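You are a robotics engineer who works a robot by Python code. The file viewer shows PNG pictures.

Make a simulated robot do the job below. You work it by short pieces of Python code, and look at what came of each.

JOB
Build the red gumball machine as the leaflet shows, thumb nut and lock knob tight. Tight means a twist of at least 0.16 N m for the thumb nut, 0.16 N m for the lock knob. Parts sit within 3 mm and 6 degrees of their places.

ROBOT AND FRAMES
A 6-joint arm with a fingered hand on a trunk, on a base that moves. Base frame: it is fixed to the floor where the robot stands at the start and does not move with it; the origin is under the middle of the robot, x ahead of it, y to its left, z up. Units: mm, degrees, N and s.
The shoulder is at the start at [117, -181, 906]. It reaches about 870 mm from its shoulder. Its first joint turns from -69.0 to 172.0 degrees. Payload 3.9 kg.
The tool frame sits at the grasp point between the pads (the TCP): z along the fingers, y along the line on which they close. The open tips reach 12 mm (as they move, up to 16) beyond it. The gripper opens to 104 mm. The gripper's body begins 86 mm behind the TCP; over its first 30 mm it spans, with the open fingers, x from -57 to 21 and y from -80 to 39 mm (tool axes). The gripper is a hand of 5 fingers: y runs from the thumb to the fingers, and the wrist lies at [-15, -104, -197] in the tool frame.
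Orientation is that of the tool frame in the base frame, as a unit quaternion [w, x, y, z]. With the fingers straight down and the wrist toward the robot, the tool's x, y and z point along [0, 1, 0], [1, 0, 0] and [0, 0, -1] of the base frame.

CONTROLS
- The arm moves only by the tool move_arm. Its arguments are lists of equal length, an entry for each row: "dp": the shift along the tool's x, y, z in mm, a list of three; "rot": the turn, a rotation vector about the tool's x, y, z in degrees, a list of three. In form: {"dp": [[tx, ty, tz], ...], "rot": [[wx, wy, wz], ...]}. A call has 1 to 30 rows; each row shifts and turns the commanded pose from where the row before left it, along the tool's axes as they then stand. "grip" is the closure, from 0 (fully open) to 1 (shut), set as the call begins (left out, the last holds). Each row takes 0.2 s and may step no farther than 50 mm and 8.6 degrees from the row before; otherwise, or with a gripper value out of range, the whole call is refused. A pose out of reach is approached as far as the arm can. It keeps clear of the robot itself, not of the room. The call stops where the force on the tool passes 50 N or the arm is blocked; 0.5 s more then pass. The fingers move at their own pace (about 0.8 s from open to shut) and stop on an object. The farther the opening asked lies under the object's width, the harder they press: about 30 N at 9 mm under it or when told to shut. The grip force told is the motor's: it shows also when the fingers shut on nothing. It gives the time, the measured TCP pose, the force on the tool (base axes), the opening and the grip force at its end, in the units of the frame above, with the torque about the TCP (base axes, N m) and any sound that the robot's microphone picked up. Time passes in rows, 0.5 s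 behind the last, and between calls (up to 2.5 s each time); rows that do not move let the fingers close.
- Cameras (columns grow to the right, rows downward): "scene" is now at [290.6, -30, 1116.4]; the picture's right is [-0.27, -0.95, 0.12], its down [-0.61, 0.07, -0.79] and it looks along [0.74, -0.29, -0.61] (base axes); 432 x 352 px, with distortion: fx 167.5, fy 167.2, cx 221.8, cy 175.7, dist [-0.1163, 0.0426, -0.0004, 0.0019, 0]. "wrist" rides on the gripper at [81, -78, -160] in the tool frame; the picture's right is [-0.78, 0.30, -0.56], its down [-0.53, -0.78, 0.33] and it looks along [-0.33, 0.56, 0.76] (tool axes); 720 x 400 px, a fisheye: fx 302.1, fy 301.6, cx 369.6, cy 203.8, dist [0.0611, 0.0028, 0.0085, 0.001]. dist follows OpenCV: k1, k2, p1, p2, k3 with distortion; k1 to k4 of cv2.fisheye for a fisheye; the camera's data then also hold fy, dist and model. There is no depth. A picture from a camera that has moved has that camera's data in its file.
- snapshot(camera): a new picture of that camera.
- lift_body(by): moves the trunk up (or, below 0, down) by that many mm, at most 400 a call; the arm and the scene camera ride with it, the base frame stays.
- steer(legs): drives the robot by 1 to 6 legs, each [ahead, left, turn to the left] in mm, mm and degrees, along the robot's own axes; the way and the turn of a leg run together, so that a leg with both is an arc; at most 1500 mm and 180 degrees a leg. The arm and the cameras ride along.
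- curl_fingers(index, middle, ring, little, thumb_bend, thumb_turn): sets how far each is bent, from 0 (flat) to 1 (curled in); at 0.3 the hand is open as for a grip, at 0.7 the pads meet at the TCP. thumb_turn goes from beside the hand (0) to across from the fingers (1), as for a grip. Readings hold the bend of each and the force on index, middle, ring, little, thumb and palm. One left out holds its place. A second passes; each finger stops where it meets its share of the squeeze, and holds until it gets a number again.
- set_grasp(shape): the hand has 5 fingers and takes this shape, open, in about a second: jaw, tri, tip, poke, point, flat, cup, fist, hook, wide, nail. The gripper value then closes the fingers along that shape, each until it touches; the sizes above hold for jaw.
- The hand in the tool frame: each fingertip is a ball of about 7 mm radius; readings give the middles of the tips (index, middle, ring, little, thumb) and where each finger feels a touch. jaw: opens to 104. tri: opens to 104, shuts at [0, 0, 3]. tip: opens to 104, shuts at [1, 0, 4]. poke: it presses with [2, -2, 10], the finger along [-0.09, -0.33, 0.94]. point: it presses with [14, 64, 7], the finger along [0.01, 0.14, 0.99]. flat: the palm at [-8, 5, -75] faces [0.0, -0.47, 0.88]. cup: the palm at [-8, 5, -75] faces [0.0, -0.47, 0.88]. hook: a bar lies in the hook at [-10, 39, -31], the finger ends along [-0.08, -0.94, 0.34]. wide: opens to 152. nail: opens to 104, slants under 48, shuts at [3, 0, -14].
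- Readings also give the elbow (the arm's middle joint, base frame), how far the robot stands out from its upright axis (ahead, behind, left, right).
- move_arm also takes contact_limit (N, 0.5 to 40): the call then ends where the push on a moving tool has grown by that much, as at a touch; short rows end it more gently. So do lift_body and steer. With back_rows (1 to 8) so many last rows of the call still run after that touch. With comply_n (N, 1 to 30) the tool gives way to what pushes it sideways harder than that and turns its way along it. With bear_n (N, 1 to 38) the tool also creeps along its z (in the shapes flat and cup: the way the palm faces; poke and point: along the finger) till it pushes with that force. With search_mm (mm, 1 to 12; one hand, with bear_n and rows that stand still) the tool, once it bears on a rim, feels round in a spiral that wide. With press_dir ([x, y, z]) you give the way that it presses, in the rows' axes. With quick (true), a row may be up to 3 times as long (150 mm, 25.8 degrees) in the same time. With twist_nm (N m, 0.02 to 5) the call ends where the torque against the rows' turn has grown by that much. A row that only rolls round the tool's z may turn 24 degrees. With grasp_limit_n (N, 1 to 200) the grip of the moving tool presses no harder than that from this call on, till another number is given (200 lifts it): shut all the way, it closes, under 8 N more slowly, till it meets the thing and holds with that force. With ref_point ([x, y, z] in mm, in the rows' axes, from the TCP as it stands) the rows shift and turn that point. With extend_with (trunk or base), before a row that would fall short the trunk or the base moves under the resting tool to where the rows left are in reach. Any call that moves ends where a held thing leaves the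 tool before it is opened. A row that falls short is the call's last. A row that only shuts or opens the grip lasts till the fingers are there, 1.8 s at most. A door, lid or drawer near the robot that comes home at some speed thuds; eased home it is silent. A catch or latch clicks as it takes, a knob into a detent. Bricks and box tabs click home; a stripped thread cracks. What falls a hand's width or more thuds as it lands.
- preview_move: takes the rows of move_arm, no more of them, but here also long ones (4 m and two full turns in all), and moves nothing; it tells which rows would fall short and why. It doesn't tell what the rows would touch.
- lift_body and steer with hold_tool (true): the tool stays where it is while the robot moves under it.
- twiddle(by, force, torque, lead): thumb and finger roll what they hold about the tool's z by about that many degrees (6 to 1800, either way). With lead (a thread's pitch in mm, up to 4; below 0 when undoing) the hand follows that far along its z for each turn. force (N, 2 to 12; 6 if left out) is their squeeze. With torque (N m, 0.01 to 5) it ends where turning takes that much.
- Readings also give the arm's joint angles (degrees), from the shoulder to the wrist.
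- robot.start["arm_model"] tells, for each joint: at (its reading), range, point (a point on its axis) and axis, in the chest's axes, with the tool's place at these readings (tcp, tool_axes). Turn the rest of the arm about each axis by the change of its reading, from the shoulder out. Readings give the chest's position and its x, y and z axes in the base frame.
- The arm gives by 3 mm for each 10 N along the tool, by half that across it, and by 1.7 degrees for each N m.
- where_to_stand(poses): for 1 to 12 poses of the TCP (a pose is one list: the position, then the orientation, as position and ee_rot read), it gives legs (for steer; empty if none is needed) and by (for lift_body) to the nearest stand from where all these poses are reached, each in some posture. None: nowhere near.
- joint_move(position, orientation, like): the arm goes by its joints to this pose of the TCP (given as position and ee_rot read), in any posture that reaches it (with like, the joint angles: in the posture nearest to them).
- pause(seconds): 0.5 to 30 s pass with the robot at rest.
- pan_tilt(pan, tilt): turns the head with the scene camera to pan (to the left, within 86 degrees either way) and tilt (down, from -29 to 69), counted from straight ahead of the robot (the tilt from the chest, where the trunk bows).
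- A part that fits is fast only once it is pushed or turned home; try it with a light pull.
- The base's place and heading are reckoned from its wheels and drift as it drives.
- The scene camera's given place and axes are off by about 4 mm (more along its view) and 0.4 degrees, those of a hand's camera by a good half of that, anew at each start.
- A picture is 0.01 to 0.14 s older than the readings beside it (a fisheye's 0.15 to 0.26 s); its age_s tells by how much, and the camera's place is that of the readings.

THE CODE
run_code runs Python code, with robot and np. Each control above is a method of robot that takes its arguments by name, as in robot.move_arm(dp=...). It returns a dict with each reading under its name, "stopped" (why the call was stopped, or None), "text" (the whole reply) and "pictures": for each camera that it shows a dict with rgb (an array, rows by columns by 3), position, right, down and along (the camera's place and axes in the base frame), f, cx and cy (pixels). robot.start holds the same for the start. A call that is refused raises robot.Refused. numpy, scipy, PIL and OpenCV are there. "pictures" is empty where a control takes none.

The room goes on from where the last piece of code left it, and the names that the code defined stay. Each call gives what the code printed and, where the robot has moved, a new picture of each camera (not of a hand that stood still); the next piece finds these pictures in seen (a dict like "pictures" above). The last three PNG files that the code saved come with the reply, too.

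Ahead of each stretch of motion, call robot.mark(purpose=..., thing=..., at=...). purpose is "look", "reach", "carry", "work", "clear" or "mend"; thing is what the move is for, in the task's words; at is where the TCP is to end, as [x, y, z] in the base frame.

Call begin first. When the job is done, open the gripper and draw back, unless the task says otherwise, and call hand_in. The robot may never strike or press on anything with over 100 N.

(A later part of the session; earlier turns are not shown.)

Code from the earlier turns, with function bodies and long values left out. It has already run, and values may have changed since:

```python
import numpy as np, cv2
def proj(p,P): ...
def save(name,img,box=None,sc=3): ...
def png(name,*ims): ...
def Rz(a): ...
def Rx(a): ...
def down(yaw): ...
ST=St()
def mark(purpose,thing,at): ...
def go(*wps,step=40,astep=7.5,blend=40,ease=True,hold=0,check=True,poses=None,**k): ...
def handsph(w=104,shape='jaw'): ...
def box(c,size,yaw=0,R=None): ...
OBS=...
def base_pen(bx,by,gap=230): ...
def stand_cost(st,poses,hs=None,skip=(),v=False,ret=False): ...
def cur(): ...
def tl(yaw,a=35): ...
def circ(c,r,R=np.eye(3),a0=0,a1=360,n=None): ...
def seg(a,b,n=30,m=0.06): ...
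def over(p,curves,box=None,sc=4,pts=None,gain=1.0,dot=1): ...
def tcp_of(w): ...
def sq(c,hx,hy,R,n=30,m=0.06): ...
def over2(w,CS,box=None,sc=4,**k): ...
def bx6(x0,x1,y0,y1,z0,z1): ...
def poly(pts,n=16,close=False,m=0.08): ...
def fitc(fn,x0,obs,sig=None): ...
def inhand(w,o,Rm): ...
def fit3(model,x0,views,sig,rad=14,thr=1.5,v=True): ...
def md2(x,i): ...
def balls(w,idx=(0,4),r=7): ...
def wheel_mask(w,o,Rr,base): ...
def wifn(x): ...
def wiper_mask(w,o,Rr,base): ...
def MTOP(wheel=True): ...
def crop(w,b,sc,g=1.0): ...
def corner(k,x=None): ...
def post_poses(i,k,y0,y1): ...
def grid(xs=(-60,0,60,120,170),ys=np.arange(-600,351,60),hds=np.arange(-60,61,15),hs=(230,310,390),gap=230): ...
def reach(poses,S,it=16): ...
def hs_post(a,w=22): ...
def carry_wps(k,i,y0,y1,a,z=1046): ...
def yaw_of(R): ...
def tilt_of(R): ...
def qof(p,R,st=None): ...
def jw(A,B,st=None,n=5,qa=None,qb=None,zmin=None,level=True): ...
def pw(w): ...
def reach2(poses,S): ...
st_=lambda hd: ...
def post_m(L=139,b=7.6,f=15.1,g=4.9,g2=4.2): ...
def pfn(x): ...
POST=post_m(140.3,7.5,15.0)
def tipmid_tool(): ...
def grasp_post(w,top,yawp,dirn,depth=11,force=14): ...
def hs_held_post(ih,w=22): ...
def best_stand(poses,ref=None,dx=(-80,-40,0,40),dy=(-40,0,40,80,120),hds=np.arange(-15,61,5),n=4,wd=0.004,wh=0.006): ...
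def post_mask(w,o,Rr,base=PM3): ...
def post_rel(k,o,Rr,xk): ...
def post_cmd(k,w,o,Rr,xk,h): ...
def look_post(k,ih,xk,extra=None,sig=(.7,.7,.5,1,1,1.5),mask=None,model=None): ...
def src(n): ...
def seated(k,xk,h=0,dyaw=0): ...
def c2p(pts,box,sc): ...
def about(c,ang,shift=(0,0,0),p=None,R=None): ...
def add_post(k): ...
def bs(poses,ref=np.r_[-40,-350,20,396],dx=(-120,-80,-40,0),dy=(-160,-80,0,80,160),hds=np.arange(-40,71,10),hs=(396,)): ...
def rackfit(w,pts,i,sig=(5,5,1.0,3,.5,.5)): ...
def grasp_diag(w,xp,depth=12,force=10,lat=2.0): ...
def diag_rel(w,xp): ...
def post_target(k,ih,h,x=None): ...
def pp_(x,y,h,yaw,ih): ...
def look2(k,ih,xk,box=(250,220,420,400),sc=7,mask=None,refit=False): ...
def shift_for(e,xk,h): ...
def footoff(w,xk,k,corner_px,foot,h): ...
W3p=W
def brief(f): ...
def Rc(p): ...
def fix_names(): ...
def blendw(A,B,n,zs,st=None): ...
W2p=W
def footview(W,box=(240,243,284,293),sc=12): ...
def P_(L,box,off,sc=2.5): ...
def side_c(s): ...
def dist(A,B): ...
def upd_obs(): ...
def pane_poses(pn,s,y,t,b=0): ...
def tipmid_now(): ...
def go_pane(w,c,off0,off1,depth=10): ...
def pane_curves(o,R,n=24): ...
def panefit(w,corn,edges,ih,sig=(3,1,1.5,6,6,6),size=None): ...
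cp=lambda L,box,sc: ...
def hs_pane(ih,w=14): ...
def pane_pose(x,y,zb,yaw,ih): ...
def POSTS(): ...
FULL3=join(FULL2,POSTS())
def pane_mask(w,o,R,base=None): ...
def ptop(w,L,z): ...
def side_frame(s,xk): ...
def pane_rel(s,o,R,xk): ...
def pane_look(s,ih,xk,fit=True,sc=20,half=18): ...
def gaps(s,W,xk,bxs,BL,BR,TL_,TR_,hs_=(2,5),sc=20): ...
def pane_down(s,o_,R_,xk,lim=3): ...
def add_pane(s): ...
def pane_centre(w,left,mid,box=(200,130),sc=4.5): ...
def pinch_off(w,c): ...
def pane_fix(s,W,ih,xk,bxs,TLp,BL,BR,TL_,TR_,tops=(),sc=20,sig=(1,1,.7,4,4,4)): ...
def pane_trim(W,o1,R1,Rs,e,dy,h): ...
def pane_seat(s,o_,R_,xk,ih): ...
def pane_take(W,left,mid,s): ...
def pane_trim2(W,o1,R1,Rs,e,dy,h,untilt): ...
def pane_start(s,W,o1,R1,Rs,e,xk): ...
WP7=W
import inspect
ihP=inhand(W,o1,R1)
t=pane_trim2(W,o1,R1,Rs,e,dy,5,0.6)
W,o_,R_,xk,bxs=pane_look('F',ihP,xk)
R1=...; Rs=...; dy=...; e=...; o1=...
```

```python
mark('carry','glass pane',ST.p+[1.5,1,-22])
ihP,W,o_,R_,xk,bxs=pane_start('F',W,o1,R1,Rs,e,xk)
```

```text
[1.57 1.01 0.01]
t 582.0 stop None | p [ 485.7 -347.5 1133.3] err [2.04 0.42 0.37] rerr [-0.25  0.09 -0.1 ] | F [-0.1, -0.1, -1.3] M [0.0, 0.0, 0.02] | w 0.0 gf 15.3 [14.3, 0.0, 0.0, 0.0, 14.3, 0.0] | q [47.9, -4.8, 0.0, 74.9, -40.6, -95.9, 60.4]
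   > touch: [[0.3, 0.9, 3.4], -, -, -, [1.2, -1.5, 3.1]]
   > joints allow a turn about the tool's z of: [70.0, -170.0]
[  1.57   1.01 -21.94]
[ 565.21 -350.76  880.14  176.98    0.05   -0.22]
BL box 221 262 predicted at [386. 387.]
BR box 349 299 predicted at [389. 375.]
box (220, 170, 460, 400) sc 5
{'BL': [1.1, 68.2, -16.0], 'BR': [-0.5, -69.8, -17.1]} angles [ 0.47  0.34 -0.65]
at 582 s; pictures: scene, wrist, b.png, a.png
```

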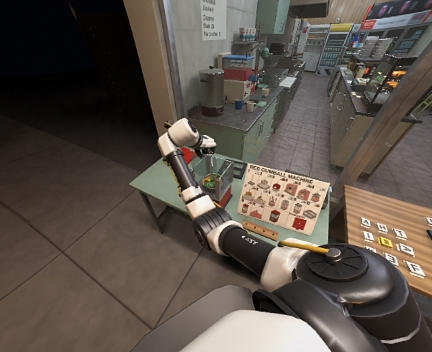

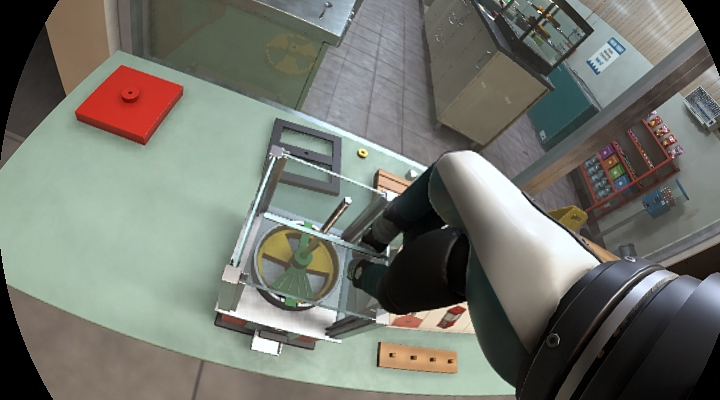

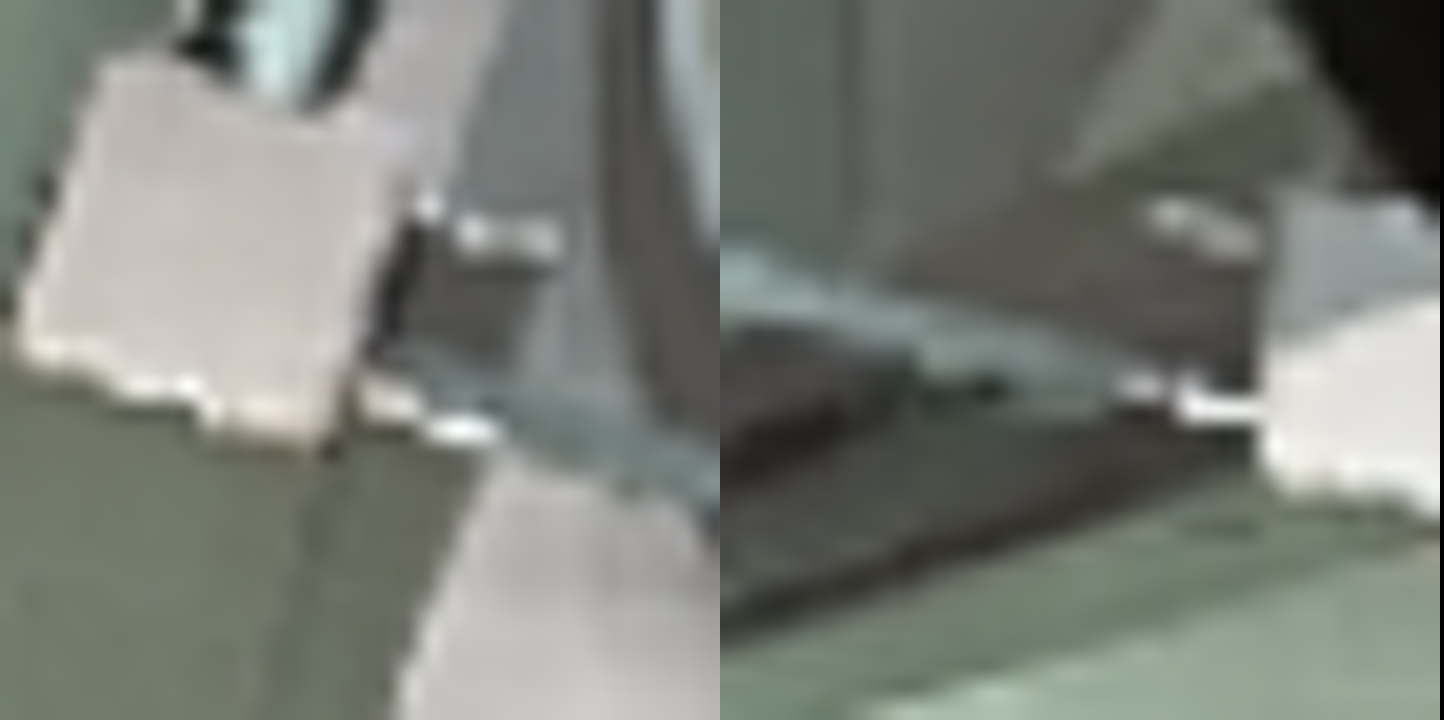

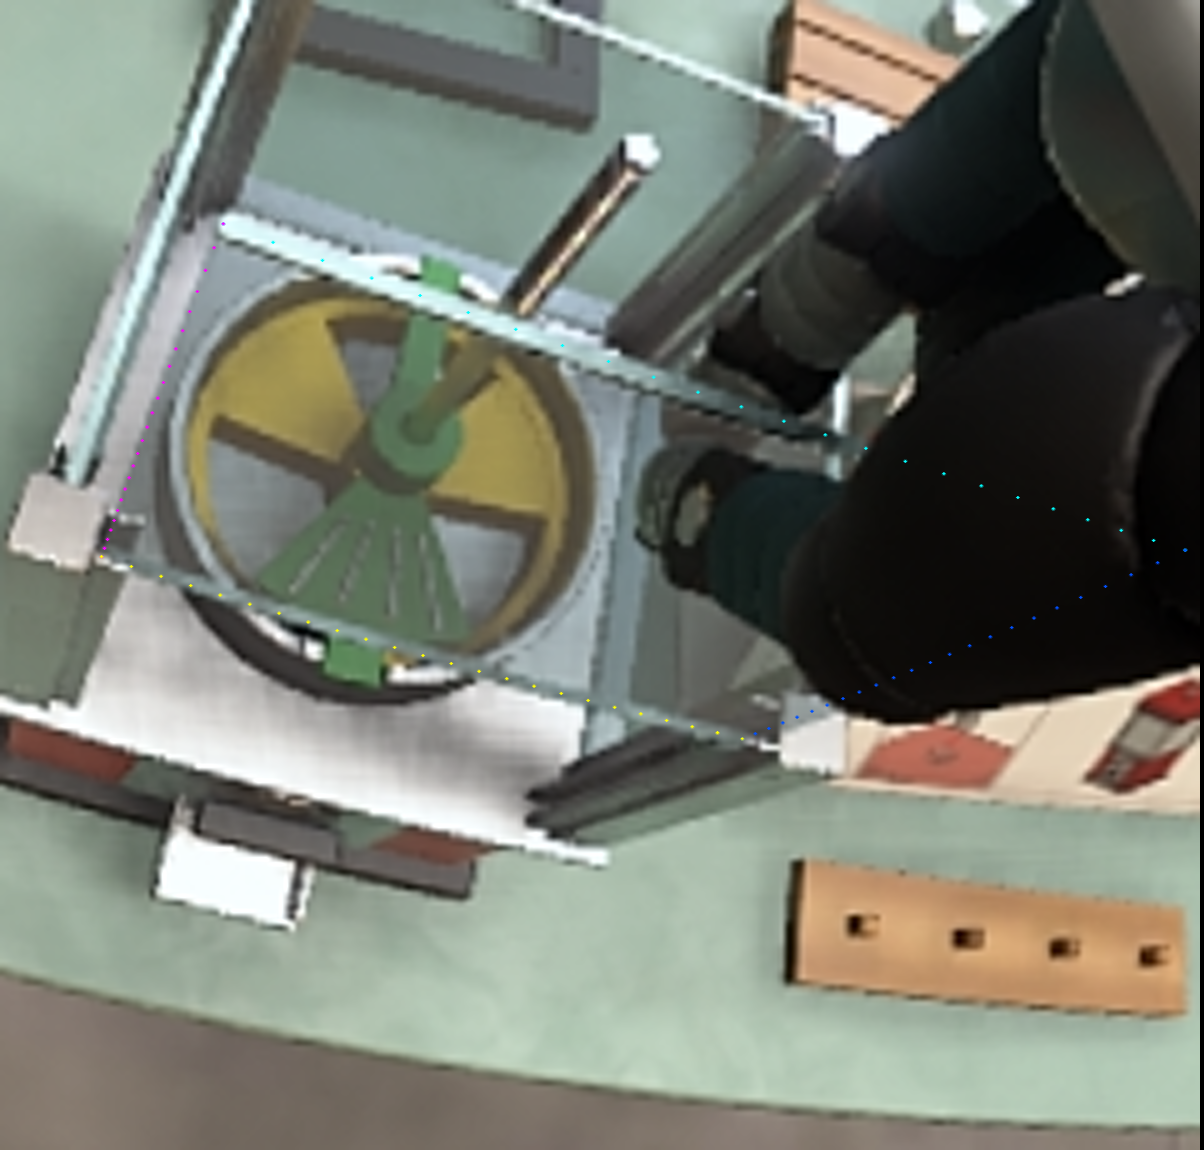

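```python
mark('carry','glass pane',[ST.p[0],ST.p[1],1011])
W,xk=pane_seat('F',o_,R_,xk,ihP)
```

```text
top rel [  1.09  -1.93 262.76]
err 0.0 sv 99 margin 16 dq 4 q [ 38.  -5.  68. -41. -82.  71.] {'postB': (16, 31), 'glassR': (30, 31), 'rod': (38, 19), 'postA': (57, 21)}
t 587.2 stop None | p [ 487.4 -345.  1016.5] err [ 4.28  0.82 -0.67] rerr [-0.16  0.16 -0.09] | F [0.0, 0.2, -0.9] M [-0.01, 0.02, 0.02] | w 0.0 gf 14.7 [14.0, 0.1, 0.1, 0.1, 14.2, 0.0] | q [38.8, -4.6, 0.0, 68.0, -40.7, -83.2, 70.3]
   > touch: [[0.7, 0.9, 3.2], -, -, -, [1.3, -2.4, 3.5]]
   > joints allow a turn about the tool's z of: [60.0, -160.0]
[  -0.54    2.09 -115.77]
t 589.1 stop stopped in row 7: the force on the tool changed by as much as was asked; the commanded pose now lies on the row's line, as far along as the tool got | p [ 485.4 -346.4 1008.9] err [ 2.28 -0.58  5.73] rerr [-0.17  0.14  0.07] | F [1.0, 0.4, -0.1] M [0.03, 0.0, 0.04] | w 0.0 gf 14.7 [14.3, 0.0, 0.0, 0.0, 14.1, 0.0] | q [38.2, -4.6, 0.0, 67.2, -40.9, -82.2, 71.1]
   > touch: [[1.6, 0.5, 3.3], -, -, -, [1.0, -1.8, 2.6]]
   > joints allow a turn about the tool's z of: [60.0, -160.0]
   > stopped in row 7: the force on the tool changed by as much as was asked; the commanded pose now lies on the row's line, as far along as the tool got
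[   1.74    1.52 -124.03]
[ 564.4  -350.34  879.98  176.9     0.08    0.04]
{'BL': [-0.6, 70.1, -140.1], 'BR': [-2.1, -67.9, -141.2]} angles [ 0.45  0.15 -0.62]
box (200, 170, 460, 400) sc 4.5
at 589 s; pictures: scene, wrist, a.png
```

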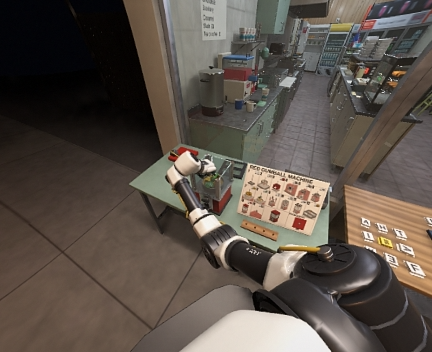

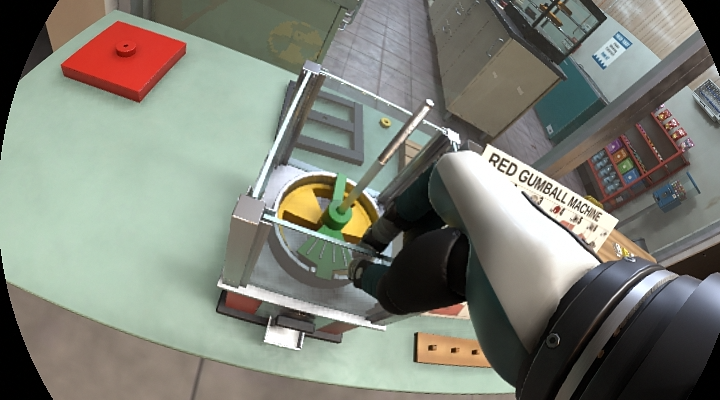

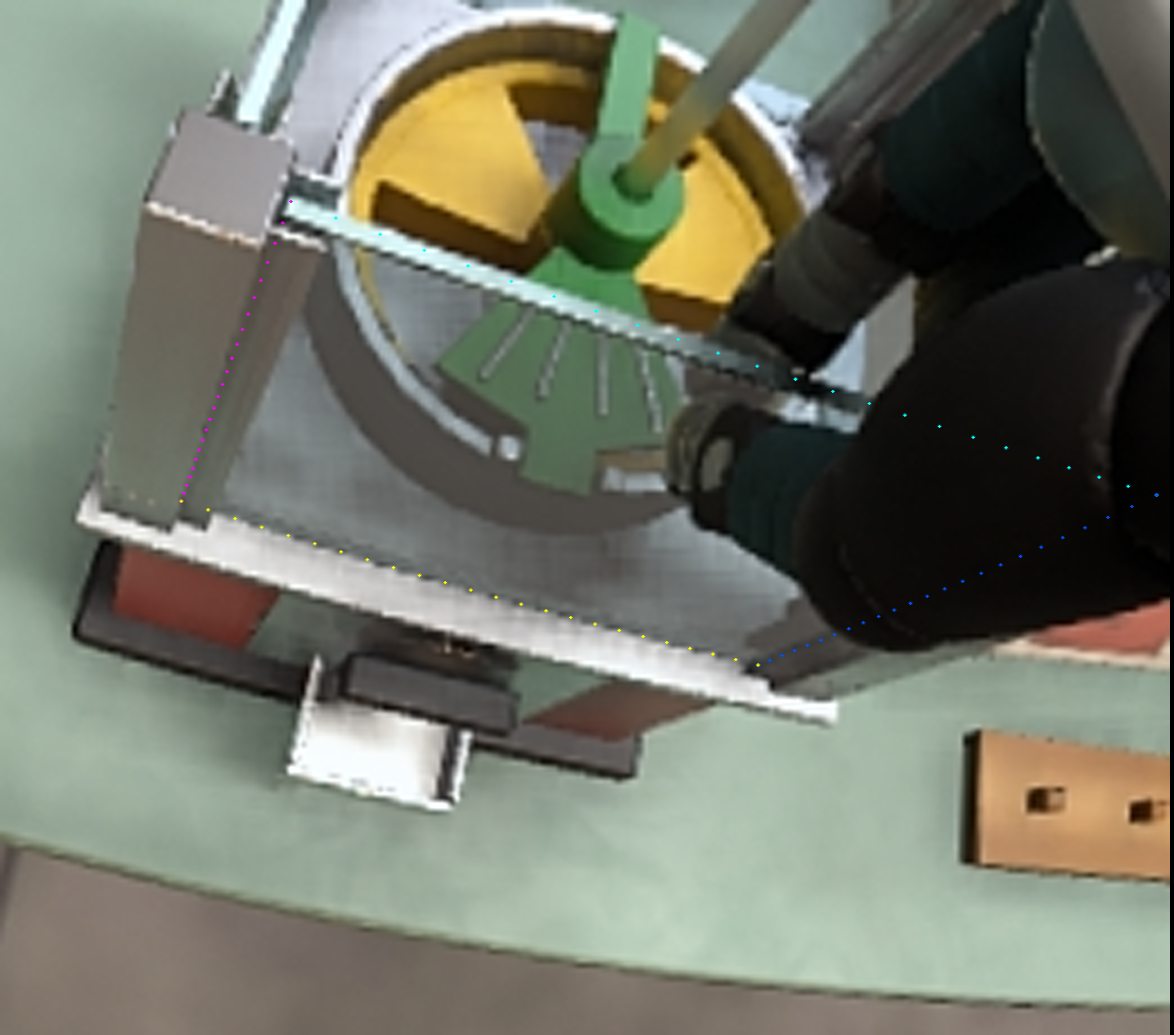

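```python
WF=W
MC=xk[:2].copy(); MY=xk[3]-180; upd_obs()
for s in 'KLRF': add_pane(s)
png('a.png',WP7['rgb']); png('b.png',W3p['rgb']); png('c.png',W2p['rgb'])
print(tcp_of(WP7)[0],WP7['position'])
```

```text
[ 906.13 -599.62  874.35] [ 835.5 -533.5 1044.3]
at 589 s; pictures: a.png, b.png, c.png
```

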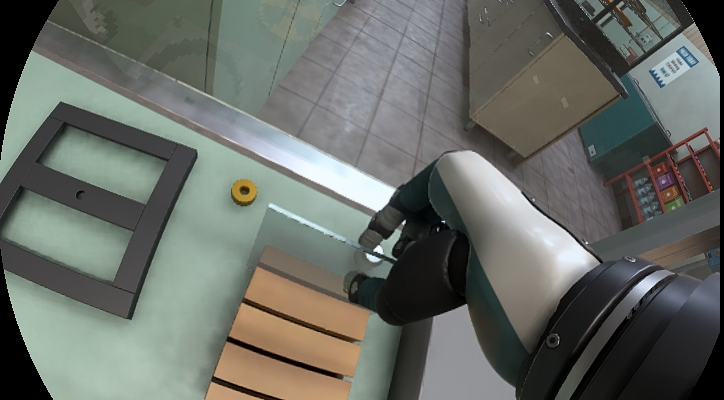

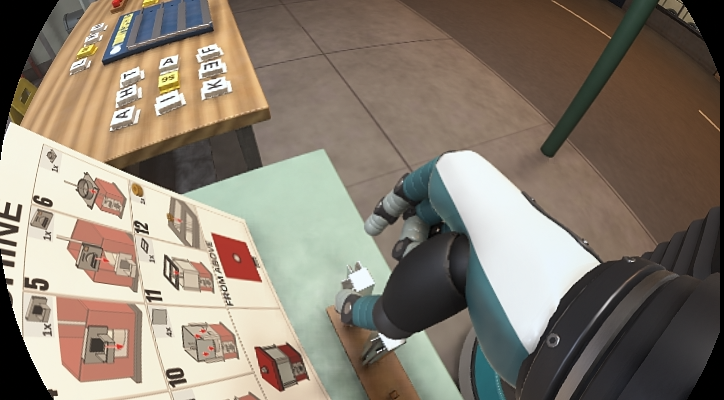

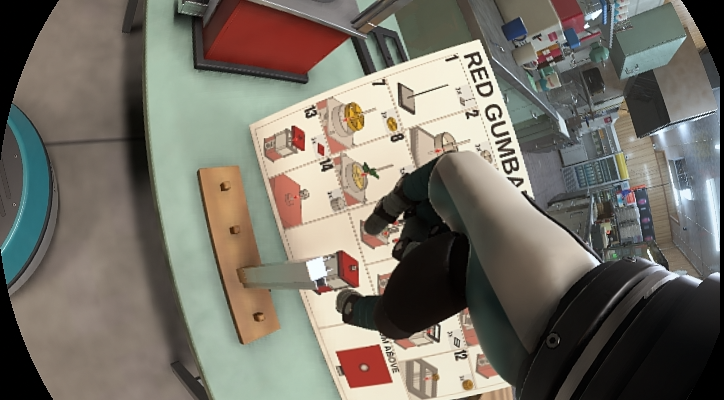

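```python
save('a.png',WP7['rgb'],(0,90,270,330),5)
im=np.array(crop(W3p,(130,175,230,310),10)); png('b.png',np.ascontiguousarray(np.rot90(im,-1)))
im=np.array(crop(W2p,(255,115,345,235),11)); png('c.png',np.ascontiguousarray(np.rot90(im,1)))
```

```text
at 589 s; pictures: a.png, b.png, c.png
```

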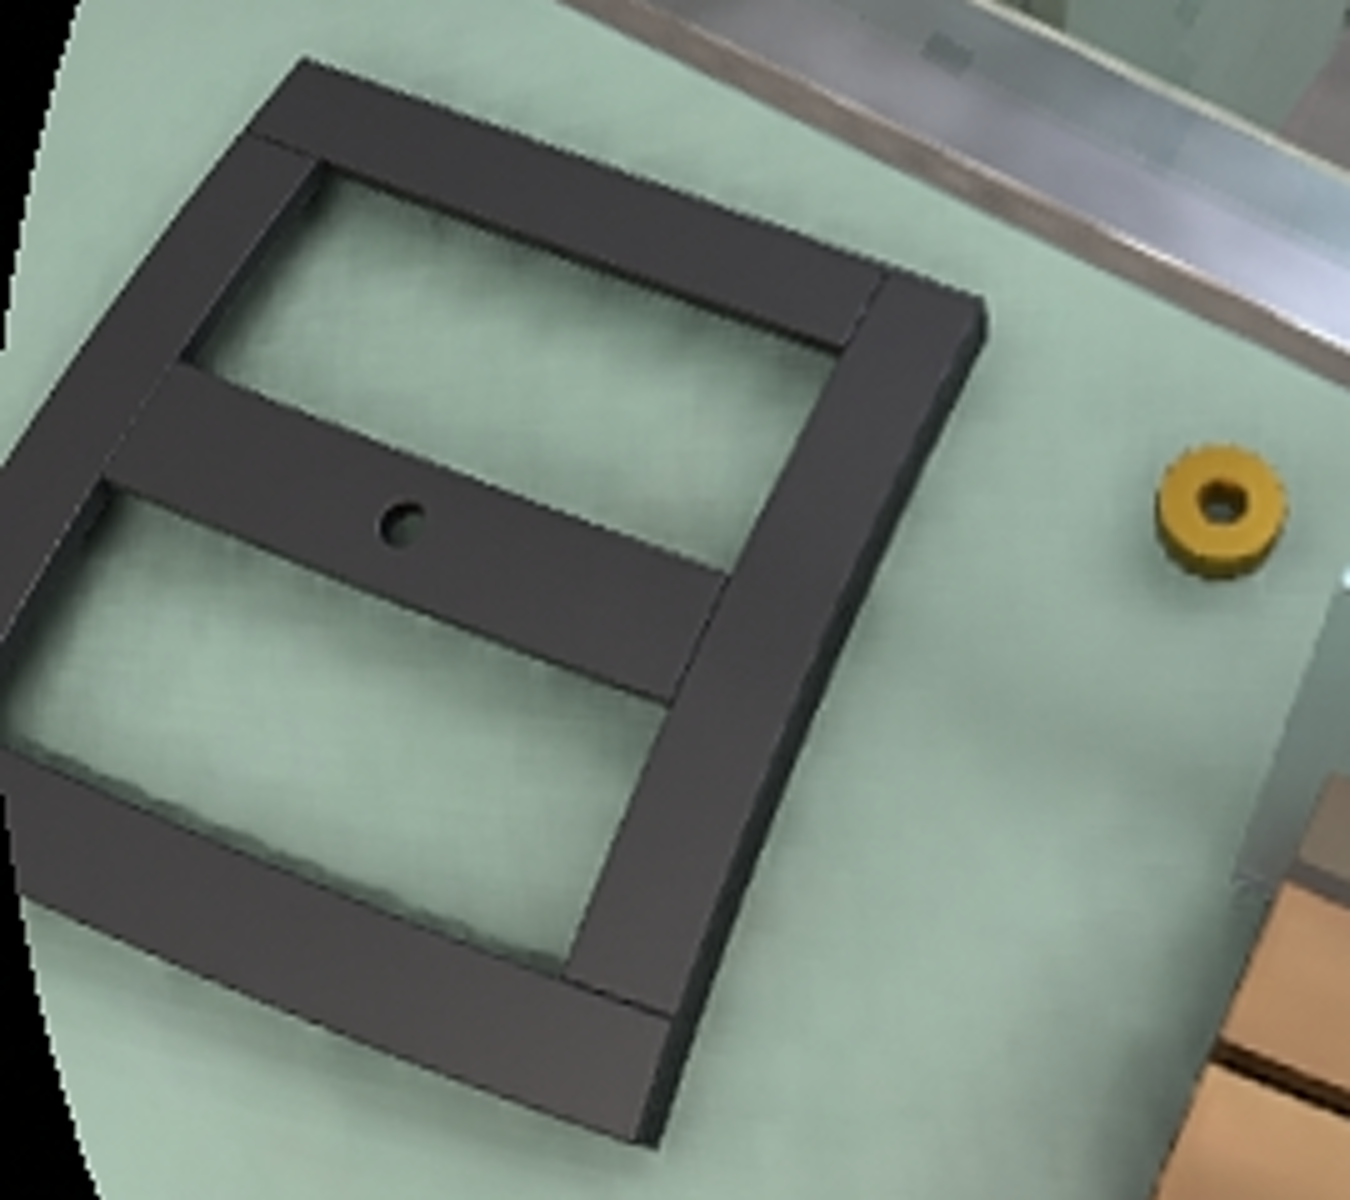

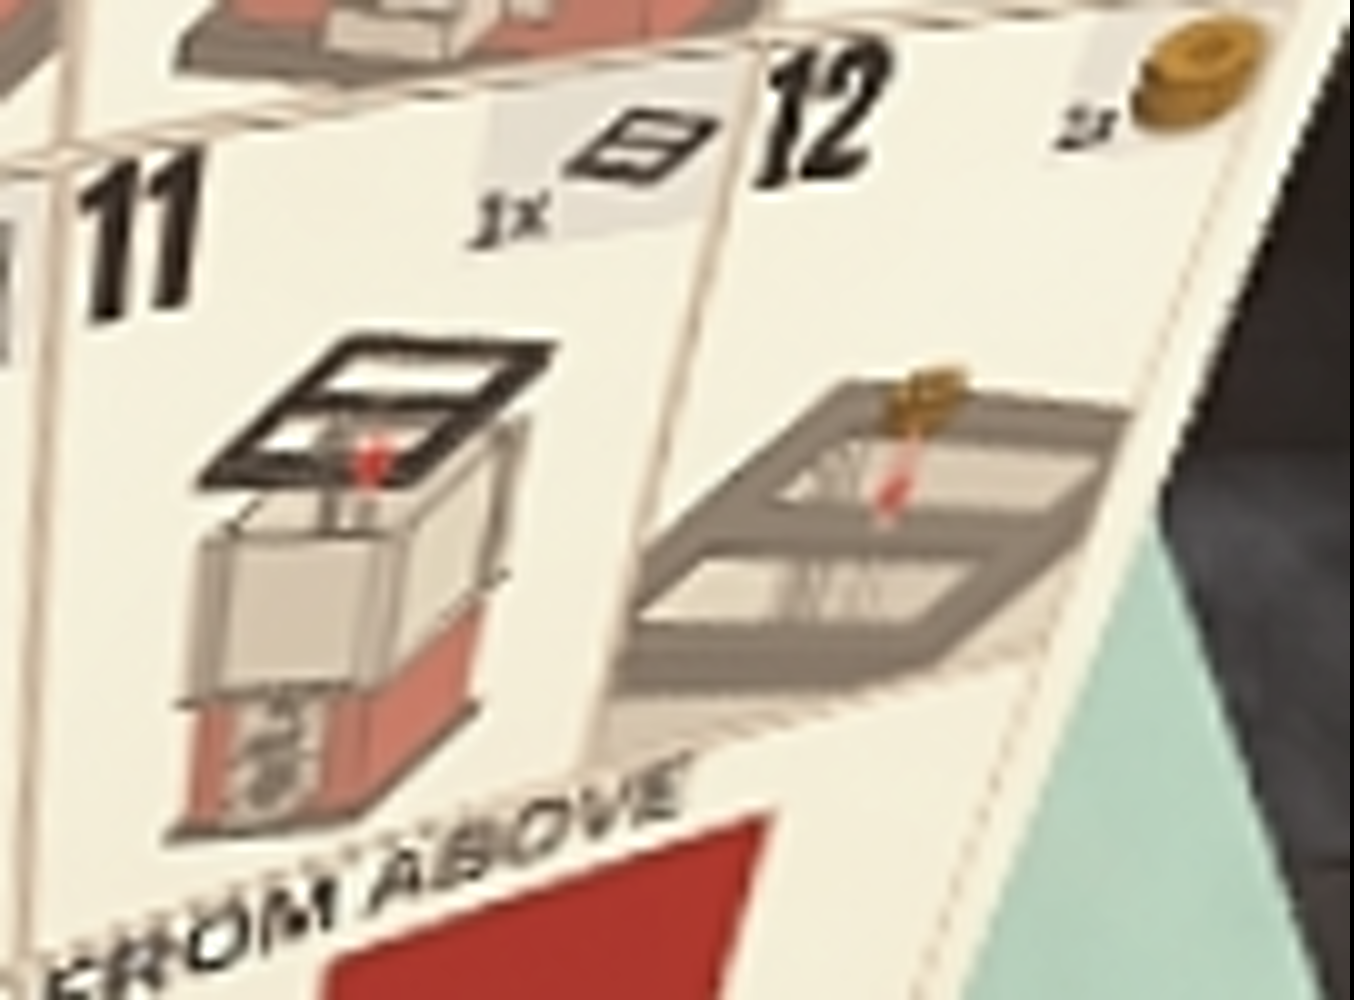

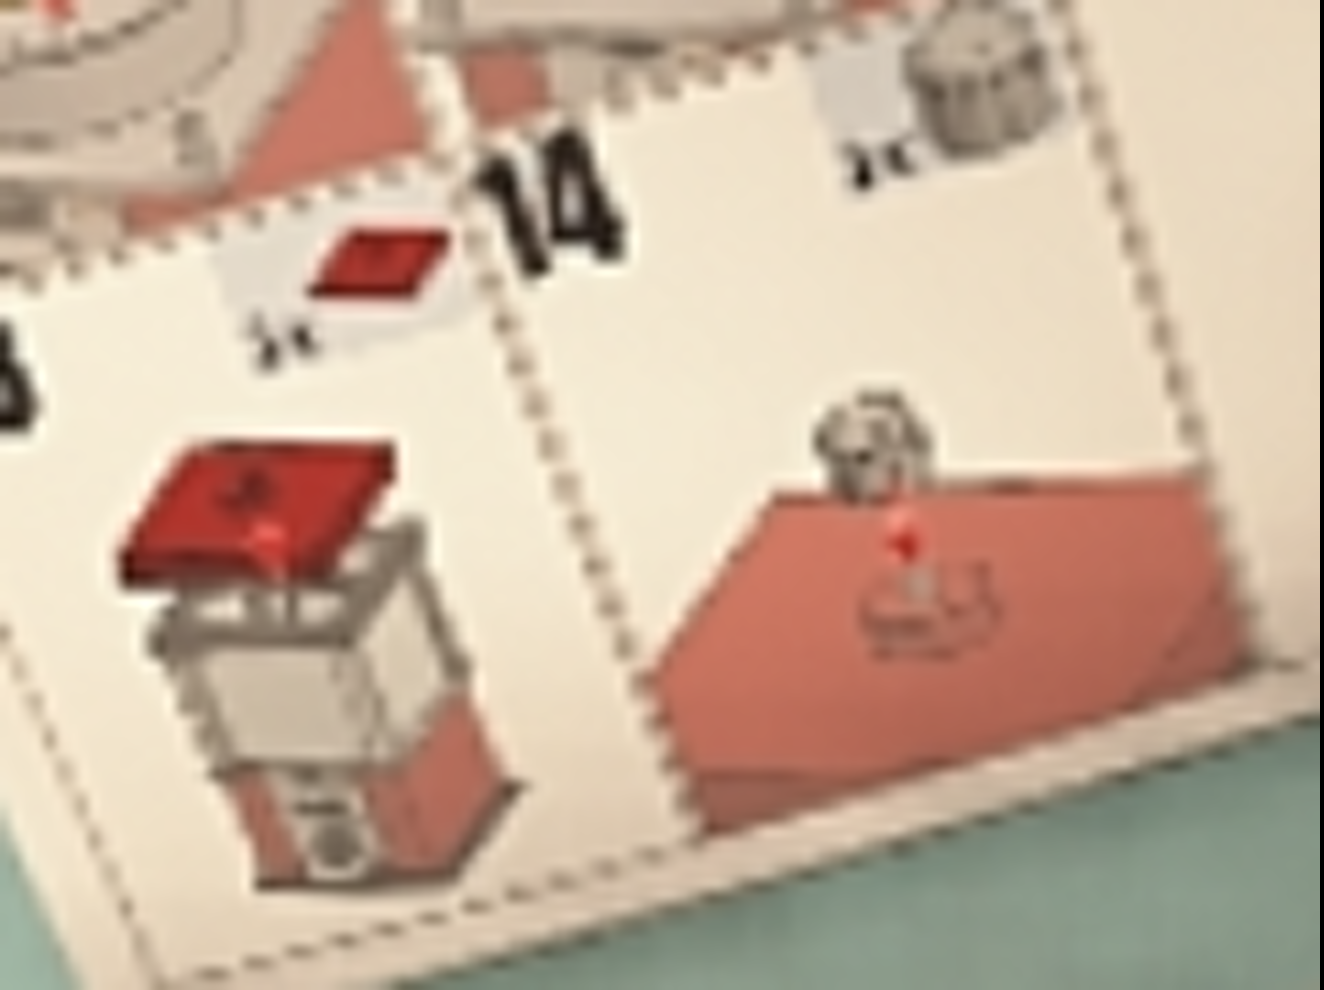

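```python
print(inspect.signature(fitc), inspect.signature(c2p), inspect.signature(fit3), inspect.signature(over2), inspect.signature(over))
def FRP(a,b,c,h,t):
    return {'FL':(a,a,0),'FR':(a,-a,0),'NR':(-a,-a,0),'NL':(-a,a,0),'FRb':(a,-a,-h),'NRb':(-a,-a,-h),'FLb':(a,a,-h),'NLb':(-a,a,-h),
            'iFL':(b,b,0),'iFR':(b,-b,0),'iNR':(-b,-b,0),'iNL':(-b,b,0),'bFL':(c,b,0),'bFR':(c,-b,0),'bNR':(-c,-b,0),'bNL':(-c,b,0),'H':(0,0,0),'iFLb':(b,b,-t)}
pts=c2p({'FL':(305,58),'FR':(983,298),'FRb':(988,335),'NR':(640,1138),'NRb':(657,1148),'iFL':(320,160),'iFR':(841,347),'iNR':(566,972),'bFL':(181,358),'bFR':(728,574),'bNR':(672,706),'bNL':(104,478),'H':(402,524),'iFLb':(331,178)},(0,90),5)
def fn(x):
    return {k:np.array([x[0],x[1],739+x[6]])+Rz(x[2])@np.array(v) for k,v in FRP(*x[3:8]).items()}
xf=fitc(fn,np.array([908,-355,4,90,65,16,15,6.]),[(WP7,pts)],[30,30,10,10,10,10,10,10]); print(xf)
for nm in ['WP1','WP2','WP3','WP4','WP5','WP6','WK1','WD0']:
    w=globals()[nm]; print(nm,np.round(w['position']),proj(w,np.array([908,-355,750.]))[0].round(),proj(w,np.array([980,-500,750.]))[0].round(),proj(w,np.array([972,-660,750.]))[0].round())
```

```text
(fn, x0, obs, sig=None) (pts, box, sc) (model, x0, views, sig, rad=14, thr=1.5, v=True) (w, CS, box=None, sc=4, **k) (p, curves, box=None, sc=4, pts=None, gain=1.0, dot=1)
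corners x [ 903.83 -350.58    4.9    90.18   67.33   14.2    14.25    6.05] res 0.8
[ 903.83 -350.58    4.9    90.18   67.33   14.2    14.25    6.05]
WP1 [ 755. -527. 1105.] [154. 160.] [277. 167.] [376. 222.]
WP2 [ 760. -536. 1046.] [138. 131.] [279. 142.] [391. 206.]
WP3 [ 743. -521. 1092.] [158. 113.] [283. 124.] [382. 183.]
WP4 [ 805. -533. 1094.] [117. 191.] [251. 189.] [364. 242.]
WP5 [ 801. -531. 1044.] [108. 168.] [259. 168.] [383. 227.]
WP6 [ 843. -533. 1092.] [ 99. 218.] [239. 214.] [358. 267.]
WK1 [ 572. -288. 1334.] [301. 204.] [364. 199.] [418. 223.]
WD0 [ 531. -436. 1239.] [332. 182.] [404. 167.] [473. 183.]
at 589 s; pictures: none, as the robot has not moved
```

```python
import time
FD=(90.2,67.3,14.2,14.2,6.)
def frame_model(a=90.2,b=67.3,c=14.2,h=14.2,t=6.):
    return None
print(type(FULL3), len(FULL3), type(FULL3[0]) if isinstance(FULL3,(list,tuple)) else list(FULL3)[:5])
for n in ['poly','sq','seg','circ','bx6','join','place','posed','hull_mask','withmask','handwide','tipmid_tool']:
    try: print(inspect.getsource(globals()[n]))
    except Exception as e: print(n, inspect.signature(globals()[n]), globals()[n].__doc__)
print(OBS.keys()); print(cur())
```

```text
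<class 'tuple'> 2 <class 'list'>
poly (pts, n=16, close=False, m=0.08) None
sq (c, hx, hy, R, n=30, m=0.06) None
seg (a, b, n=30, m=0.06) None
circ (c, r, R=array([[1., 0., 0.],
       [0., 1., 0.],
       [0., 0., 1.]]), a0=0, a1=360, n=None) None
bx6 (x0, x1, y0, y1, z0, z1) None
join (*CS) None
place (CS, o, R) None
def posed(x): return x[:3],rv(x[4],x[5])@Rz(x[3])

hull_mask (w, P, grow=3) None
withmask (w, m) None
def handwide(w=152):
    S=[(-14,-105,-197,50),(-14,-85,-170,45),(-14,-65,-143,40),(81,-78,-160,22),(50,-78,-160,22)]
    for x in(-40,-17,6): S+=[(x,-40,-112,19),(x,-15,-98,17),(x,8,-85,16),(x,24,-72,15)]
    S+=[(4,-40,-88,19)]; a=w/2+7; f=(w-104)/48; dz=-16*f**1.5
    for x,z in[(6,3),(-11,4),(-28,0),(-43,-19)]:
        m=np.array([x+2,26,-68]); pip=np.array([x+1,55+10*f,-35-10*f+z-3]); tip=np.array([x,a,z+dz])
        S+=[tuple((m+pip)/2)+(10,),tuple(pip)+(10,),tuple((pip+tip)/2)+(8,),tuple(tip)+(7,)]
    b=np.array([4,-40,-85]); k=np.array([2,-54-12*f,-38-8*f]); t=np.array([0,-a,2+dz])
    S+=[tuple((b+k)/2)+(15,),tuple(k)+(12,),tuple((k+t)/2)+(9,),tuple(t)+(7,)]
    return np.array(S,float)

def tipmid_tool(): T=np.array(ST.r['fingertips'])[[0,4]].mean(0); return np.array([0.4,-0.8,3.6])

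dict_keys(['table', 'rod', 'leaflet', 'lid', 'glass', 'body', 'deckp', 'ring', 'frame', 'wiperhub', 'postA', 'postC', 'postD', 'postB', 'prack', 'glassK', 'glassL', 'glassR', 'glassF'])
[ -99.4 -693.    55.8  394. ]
at 589 s; pictures: none, as the robot has not moved
```

```python
print([ (np.shape(c)) for c in FULL3[0]][:6], type(FULL3[1]), [np.shape(c) for c in FULL3[1]][:4])
print(np.shape(bx6(0,1,0,1,0,1)), type(bx6(0,1,0,1,0,1)))
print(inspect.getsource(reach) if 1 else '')
OBS['frame']=box([903,-351,746],[180,180,14],4.9)
FC=np.array([902.,-351.]); FY=4.9
hsj=handsph(50,'jaw'); print(hsj.round())
```

```text
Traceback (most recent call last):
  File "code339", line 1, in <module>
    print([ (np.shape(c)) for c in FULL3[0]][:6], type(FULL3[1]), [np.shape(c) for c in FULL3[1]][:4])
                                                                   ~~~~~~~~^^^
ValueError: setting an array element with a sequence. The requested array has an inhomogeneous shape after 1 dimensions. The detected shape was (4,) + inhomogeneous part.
at 589 s; pictures: none, as the robot has not moved
```

```python
def desc(x,d=0):
    if isinstance(x,np.ndarray): return 'arr%s'%(x.shape,)
    if isinstance(x,(list,tuple)): return type(x).__name__+'[%d]('%len(x)+','.join(desc(y,d+1) for y in x[:4])+')'
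    return repr(x)[:30]
print(desc(FULL3)); print(desc(bx6(0,1,0,1,0,1))); print(FULL3[1][0]); print(desc(POST)); print(desc(seg([0,0,0],[1,0,0])),desc(sq([0,0,0],1,1,np.eye(3))),desc(poly([[0,0,0],[1,0,0],[1,1,0]])),desc(circ([0,0,0],1)))
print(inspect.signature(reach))
OBS['frame']=box([903,-351,746],[180,180,14],4.9)
FC=np.array([902.,-351.]); FY=4.9
hsj=handsph(50,'jaw'); print(hsj.round().astype(int).tolist())
print(handsph(30,'tip').round().astype(int).tolist())
```

```text
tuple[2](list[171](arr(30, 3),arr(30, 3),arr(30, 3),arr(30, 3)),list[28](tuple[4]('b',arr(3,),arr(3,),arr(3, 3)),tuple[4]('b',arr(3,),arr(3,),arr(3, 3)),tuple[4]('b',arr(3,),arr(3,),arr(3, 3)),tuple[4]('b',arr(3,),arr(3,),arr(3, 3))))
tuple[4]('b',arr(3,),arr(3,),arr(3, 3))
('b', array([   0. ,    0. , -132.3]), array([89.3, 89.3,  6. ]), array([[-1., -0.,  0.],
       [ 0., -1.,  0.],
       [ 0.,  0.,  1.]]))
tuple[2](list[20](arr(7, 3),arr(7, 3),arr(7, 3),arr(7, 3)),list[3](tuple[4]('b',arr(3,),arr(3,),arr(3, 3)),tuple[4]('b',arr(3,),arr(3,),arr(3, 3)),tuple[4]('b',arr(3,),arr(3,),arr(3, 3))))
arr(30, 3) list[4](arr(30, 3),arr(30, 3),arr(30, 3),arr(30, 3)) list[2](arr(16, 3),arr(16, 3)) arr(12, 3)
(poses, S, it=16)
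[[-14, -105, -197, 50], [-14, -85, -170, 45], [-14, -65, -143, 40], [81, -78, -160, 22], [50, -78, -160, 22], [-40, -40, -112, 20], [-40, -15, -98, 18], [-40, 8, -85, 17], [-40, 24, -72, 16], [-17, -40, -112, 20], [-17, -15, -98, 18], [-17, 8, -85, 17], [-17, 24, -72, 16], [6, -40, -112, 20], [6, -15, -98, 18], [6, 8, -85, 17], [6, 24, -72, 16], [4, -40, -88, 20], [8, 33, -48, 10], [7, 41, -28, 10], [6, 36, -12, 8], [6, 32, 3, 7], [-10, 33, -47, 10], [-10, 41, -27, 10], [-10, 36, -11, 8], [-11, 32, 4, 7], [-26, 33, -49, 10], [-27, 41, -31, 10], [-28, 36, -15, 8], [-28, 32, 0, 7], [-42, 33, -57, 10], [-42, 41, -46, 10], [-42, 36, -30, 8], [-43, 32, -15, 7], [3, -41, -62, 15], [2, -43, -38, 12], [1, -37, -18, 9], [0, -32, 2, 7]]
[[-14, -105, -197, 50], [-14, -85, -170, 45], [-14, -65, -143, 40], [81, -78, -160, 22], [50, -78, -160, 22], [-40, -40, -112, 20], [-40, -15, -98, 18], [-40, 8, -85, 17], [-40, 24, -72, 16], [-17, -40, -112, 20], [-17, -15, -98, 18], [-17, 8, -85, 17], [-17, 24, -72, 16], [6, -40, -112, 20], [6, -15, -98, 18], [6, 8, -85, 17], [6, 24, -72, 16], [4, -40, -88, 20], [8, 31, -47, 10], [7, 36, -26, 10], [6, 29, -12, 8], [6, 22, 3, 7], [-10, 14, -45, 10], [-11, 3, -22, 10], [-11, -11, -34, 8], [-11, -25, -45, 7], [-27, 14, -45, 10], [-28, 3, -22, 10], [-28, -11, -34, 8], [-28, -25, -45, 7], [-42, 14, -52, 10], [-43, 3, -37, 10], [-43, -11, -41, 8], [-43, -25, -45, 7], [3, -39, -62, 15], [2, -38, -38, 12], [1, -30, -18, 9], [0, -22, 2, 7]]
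at 589 s; pictures: none, as the robot has not moved
```

```python
I3=np.eye(3)
def frame_model(a=90.2,b=67.3,c=14.2,h=14.2,t=6.):
    C=sq([0,0,0],a,a,I3)+sq([0,0,-h],a,a,I3)
    for sx in (1,-1):
        for z in (0,-t): C+=sq([sx*(b+c)/2,0,z],(b-c)/2,b,I3)
        for sy in (1,-1): C+=[seg([sx*a,sy*a,0],[sx*a,sy*a,-h],6)]
    C+=[circ([0,0,0],4.7,n=16)]
    S=[bx6(b,a,-a,a,-t,0),bx6(-a,-b,-a,a,-t,0),bx6(-a,a,b,a,-t,0),bx6(-a,a,-a,-b,-t,0),bx6(-c,c,-a,a,-t,0),bx6(a-3,a,-a,a,-h,0),bx6(-a,3-a,-a,a,-h,0),bx6(-a,a,a-3,a,-h,0),bx6(-a,a,-a,3-a,-h,0)]
    return C,S
FRM=frame_model()
t0=time.time()
pick=(np.array([*FC,753.]),down(FY)); pick_up=(np.array([*FC,830.]),down(FY))
plc=(np.array([*MC,1026.]),down(MY)); plc_up=(np.array([*MC,1110.]),down(MY))
S=np.array([[x,y,hd,h] for x in (40,90,140,180) for y in np.arange(-800,401,50) for hd in np.arange(-60,91,10) for h in (200,300,394) if base_pen(x,y)<=0],float)
print(len(S))
C,Q=reach2([pick,pick_up],S); c=C.max(1)
ok=np.where(c<2.5)[0]; print(len(ok),time.time()-t0)
res=[]
for j in ok[np.argsort(c[ok])][:250]:
    res.append((stand_cost(S[j],[pick],hs=hsj,skip=('frame','table')),j))
res.sort(); print(time.time()-t0)
for cc,j in res[:25]: print(S[j],round(cc,2),C[j].round(1),Q[j,0].round())
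```

```text
4128
192 1.274101972579956
6.570277214050293
[ 140. -450.   70.  300.] 5.86 [0.  1.7] [  0.  48.  64.  17. -50.  62.]
[ 140. -600.   80.  300.] 5.96 [0.2 0.3] [ 17.  42.  46.   9. -51.  62.]
[ 140. -500.   70.  300.] 6.74 [0.  0.2] [ 12.  41.  57.  10. -52.  57.]
[  90. -550.   70.  200.] 6.95 [0.  0.8] [ 28.  48.  60.  16. -64.  50.]
[ 140. -550.   80.  300.] 6.95 [0.  2.1] [  2.  49.  58.  16. -52.  68.]
[ 140. -550.   60.  200.] 7.15 [0. 0.] [ 35.  32.  68.   3. -72.  46.]
[ 140. -700.   70.  200.] 7.47 [0.5 0. ] [ 52.  28.  40.  -8. -63.  51.]
[ 140. -650.   90.  300.] 7.62 [1.3 2.3] [ 11.  49.  43.  16. -50.  68.]
[ 140. -550.   70.  300.] 7.81 [0. 0.] [ 24.  36.  46.   3. -51.  54.]
[ 140. -600.   60.  200.] 7.88 [0. 0.] [ 44.  26.  57.  -5. -69.  45.]
[ 140. -500.   60.  200.] 7.91 [0. 0.] [ 25.  40.  77.  10. -72.  49.]
[  90. -650.   80.  200.] 7.98 [1.3 1.7] [ 36.  49.  46.  13. -61.  52.]
[ 140. -350.   50.  200.] 8.15 [0.  0.9] [ 16.  47.  84.  21. -67.  45.]
[ 180. -350.   70.  394.] 8.18 [0.2 1.4] [-14.  44.  58.  11. -32.  72.]
[ 140. -650.   60.  200.] 8.21 [0. 0.] [ 54.  20.  43. -12. -64.  46.]
[ 140. -650.   70.  200.] 8.46 [0. 0.] [ 40.  34.  57.   0. -70.  51.]
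[  90. -600.   70.  200.] 8.54 [0.1 0. ] [ 41.  40.  49.   7. -63.  46.]
[  90. -450.   60.  200.] 8.96 [0.  0.3] [ 27.  46.  67.  18. -64.  44.]
[ 140. -400.   50.  200.] 9.02 [0. 0.] [ 25.  38.  80.  13. -71.  41.]
[ 140. -350.   60.  300.] 9.27 [0.  0.9] [  2.  46.  65.  19. -48.  51.]
[ 140. -750.   80.  200.] 9.28 [1.9 0.5] [ 52.  36.  34.  -4. -61.  54.]
[ 140. -650.   80.  200.] 9.35 [0.3 2.3] [ 20.  52.  68.  17. -70.  64.]
[ 140. -400.   60.  300.] 9.49 [0.  0.1] [ 11.  40.  61.  13. -51.  49.]
[ 140. -550.   70.  200.] 9.52 [0.2 2.3] [ 15.  51.  78.  18. -70.  61.]
[ 140. -600.   70.  200.] 9.56 [0. 0.] [ 28.  42.  69.   9. -72.  55.]
at 589 s; pictures: none, as the robot has not moved
```

```python
for cc,j in res[:4]: stand_cost(S[j],[pick],hs=hsj,skip=('frame','table'),v=True)
t0=time.time()
S=np.array([[x,y,hd,h] for x in (100,140,170,200,230) for y in np.arange(-800,501,50) for hd in np.arange(-60,121,10) for h in (50,150,250,330,394) if base_pen(x,y)<=0],float); print(len(S))
out=[]
for a in (-45,-28,0,28):
  for b in (0,8):
    P=(np.array([*FC,753.]),tl(FY,a)@Rx(b))
    C,Q=reach2([P],S); c=C.max(1); ok=np.where(c<1.5)[0]
    ok=ok[np.random.RandomState(0).permutation(len(ok))[:160]]
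    rs=sorted((stand_cost(S[j],[P],hs=hsj,skip=('frame','table')),j) for j in ok)
    print(a,b,len(ok),'%.0f s'%(time.time()-t0))
    for cc,j in rs[:3]: print('   ',S[j],round(cc,2),C[j].round(1),Q[j,0].round())
```

```text
stand [ 140. -450.   70.  300.] err 0.0 sv 67 margin 62 armcl -12
[[  0.  48.  64.  17. -50.  62.]]
stand [ 140. -600.   80.  300.] err 0.0 sv 53 margin 44 armcl -11
[[ 17.  42.  46.   9. -51.  62.]]
stand [ 140. -500.   70.  300.] err 0.0 sv 69 margin 55 armcl -19
[[ 12.  41.  57.  10. -52.  57.]]
stand [  90. -550.   70.  200.] err 0.0 sv 59 margin 51 armcl -21
[[ 28.  48.  60.  16. -64.  50.]]
7410
-45 0 160 5 s
    [140. 200.  10.  50.] 0.0 [0.] [ 68.  36.  57.  -2. -59. -27.]
    [170. 100.   0.  50.] 0.0 [0.] [ 67.  12.  71. -20. -70. -27.]
    [200.  50. -10.  50.] 0.0 [0.] [ 67.  -8.  72. -33. -69. -30.]
-45 8 160 9 s
    [170. 100.   0.  50.] 0.0 [0.] [ 72.  10.  61. -26. -73. -25.]
    [140. 150.  10.  50.] 0.0 [0.] [ 72.  29.  54. -14. -68. -23.]
    [140. 100.  10.  50.] 0.0 [0.] [ 70.  24.  60. -19. -73. -21.]
-28 0 160 14 s
    [200.   0. -10.  50.] 3.72 [0.] [ 70.  -9.  74. -21. -81. -25.]
    [140. 150.  10.  50.] 4.35 [0.] [ 71.  36.  60.  11. -71. -24.]
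    [170.   0. -10.  50.] 4.78 [0.] [ 75.  -8.  63. -21. -76. -22.]
-28 8 160 19 s
    [200.  50. -10.  50.] 1.86 [0.] [ 77.  -3.  62. -19. -83. -24.]
    [170. 100.   0.  50.] 1.92 [0.] [ 78.  15.  58.  -8. -81. -24.]
    [200.  50.   0.  50.] 2.0 [0.] [ 71.  11.  74. -11. -90. -22.]
0 0 160 24 s
    [ 170. -350.   70.  330.] 5.32 [0.7] [-26.  56.  73.  18. -38.  81.]
    [ 170. -450.   80.  394.] 5.92 [0.] [-12.  44.  53.  11. -35.  78.]
    [ 170. -550.   70.  330.] 6.56 [0.] [ 19.  33.  50.   0. -51.  59.]
0 8 160 28 s
    [ 170. -350.   70.  330.] 4.39 [1.1] [-22.  58.  70.  35. -42.  66.]
    [ 170. -500.   70.  330.] 5.5 [0.] [ 14.  40.  54.  17. -56.  52.]
    [ 170. -450.   80.  330.] 5.71 [1.3] [-24.  59.  69.  35. -44.  76.]
28 0 160 32 s
    [ 170. -350.   30.  250.] 6.26 [0.] [ 32.  21.  64.  33. -51.  21.]
    [ 100. -400.   30.  150.] 6.41 [0.] [ 53.  20.  65.  28. -64.  25.]
    [ 140. -300.   40.  250.] 6.43 [0.1] [ 22.  40.  64.  51. -45.  22.]
28 8 160 37 s
    [ 140. -450.   20.  150.] 6.1 [0.] [ 64.   2.  52.  19. -69.  20.]
    [ 170. -350.   20.   50.] 6.22 [0.] [ 63.  17.  92.  33. -97.  30.]
    [ 140. -300.   30.  150.] 6.25 [0.] [ 44.  35.  74.  47. -74.  23.]
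at 589 s; pictures: none, as the robot has not moved
```

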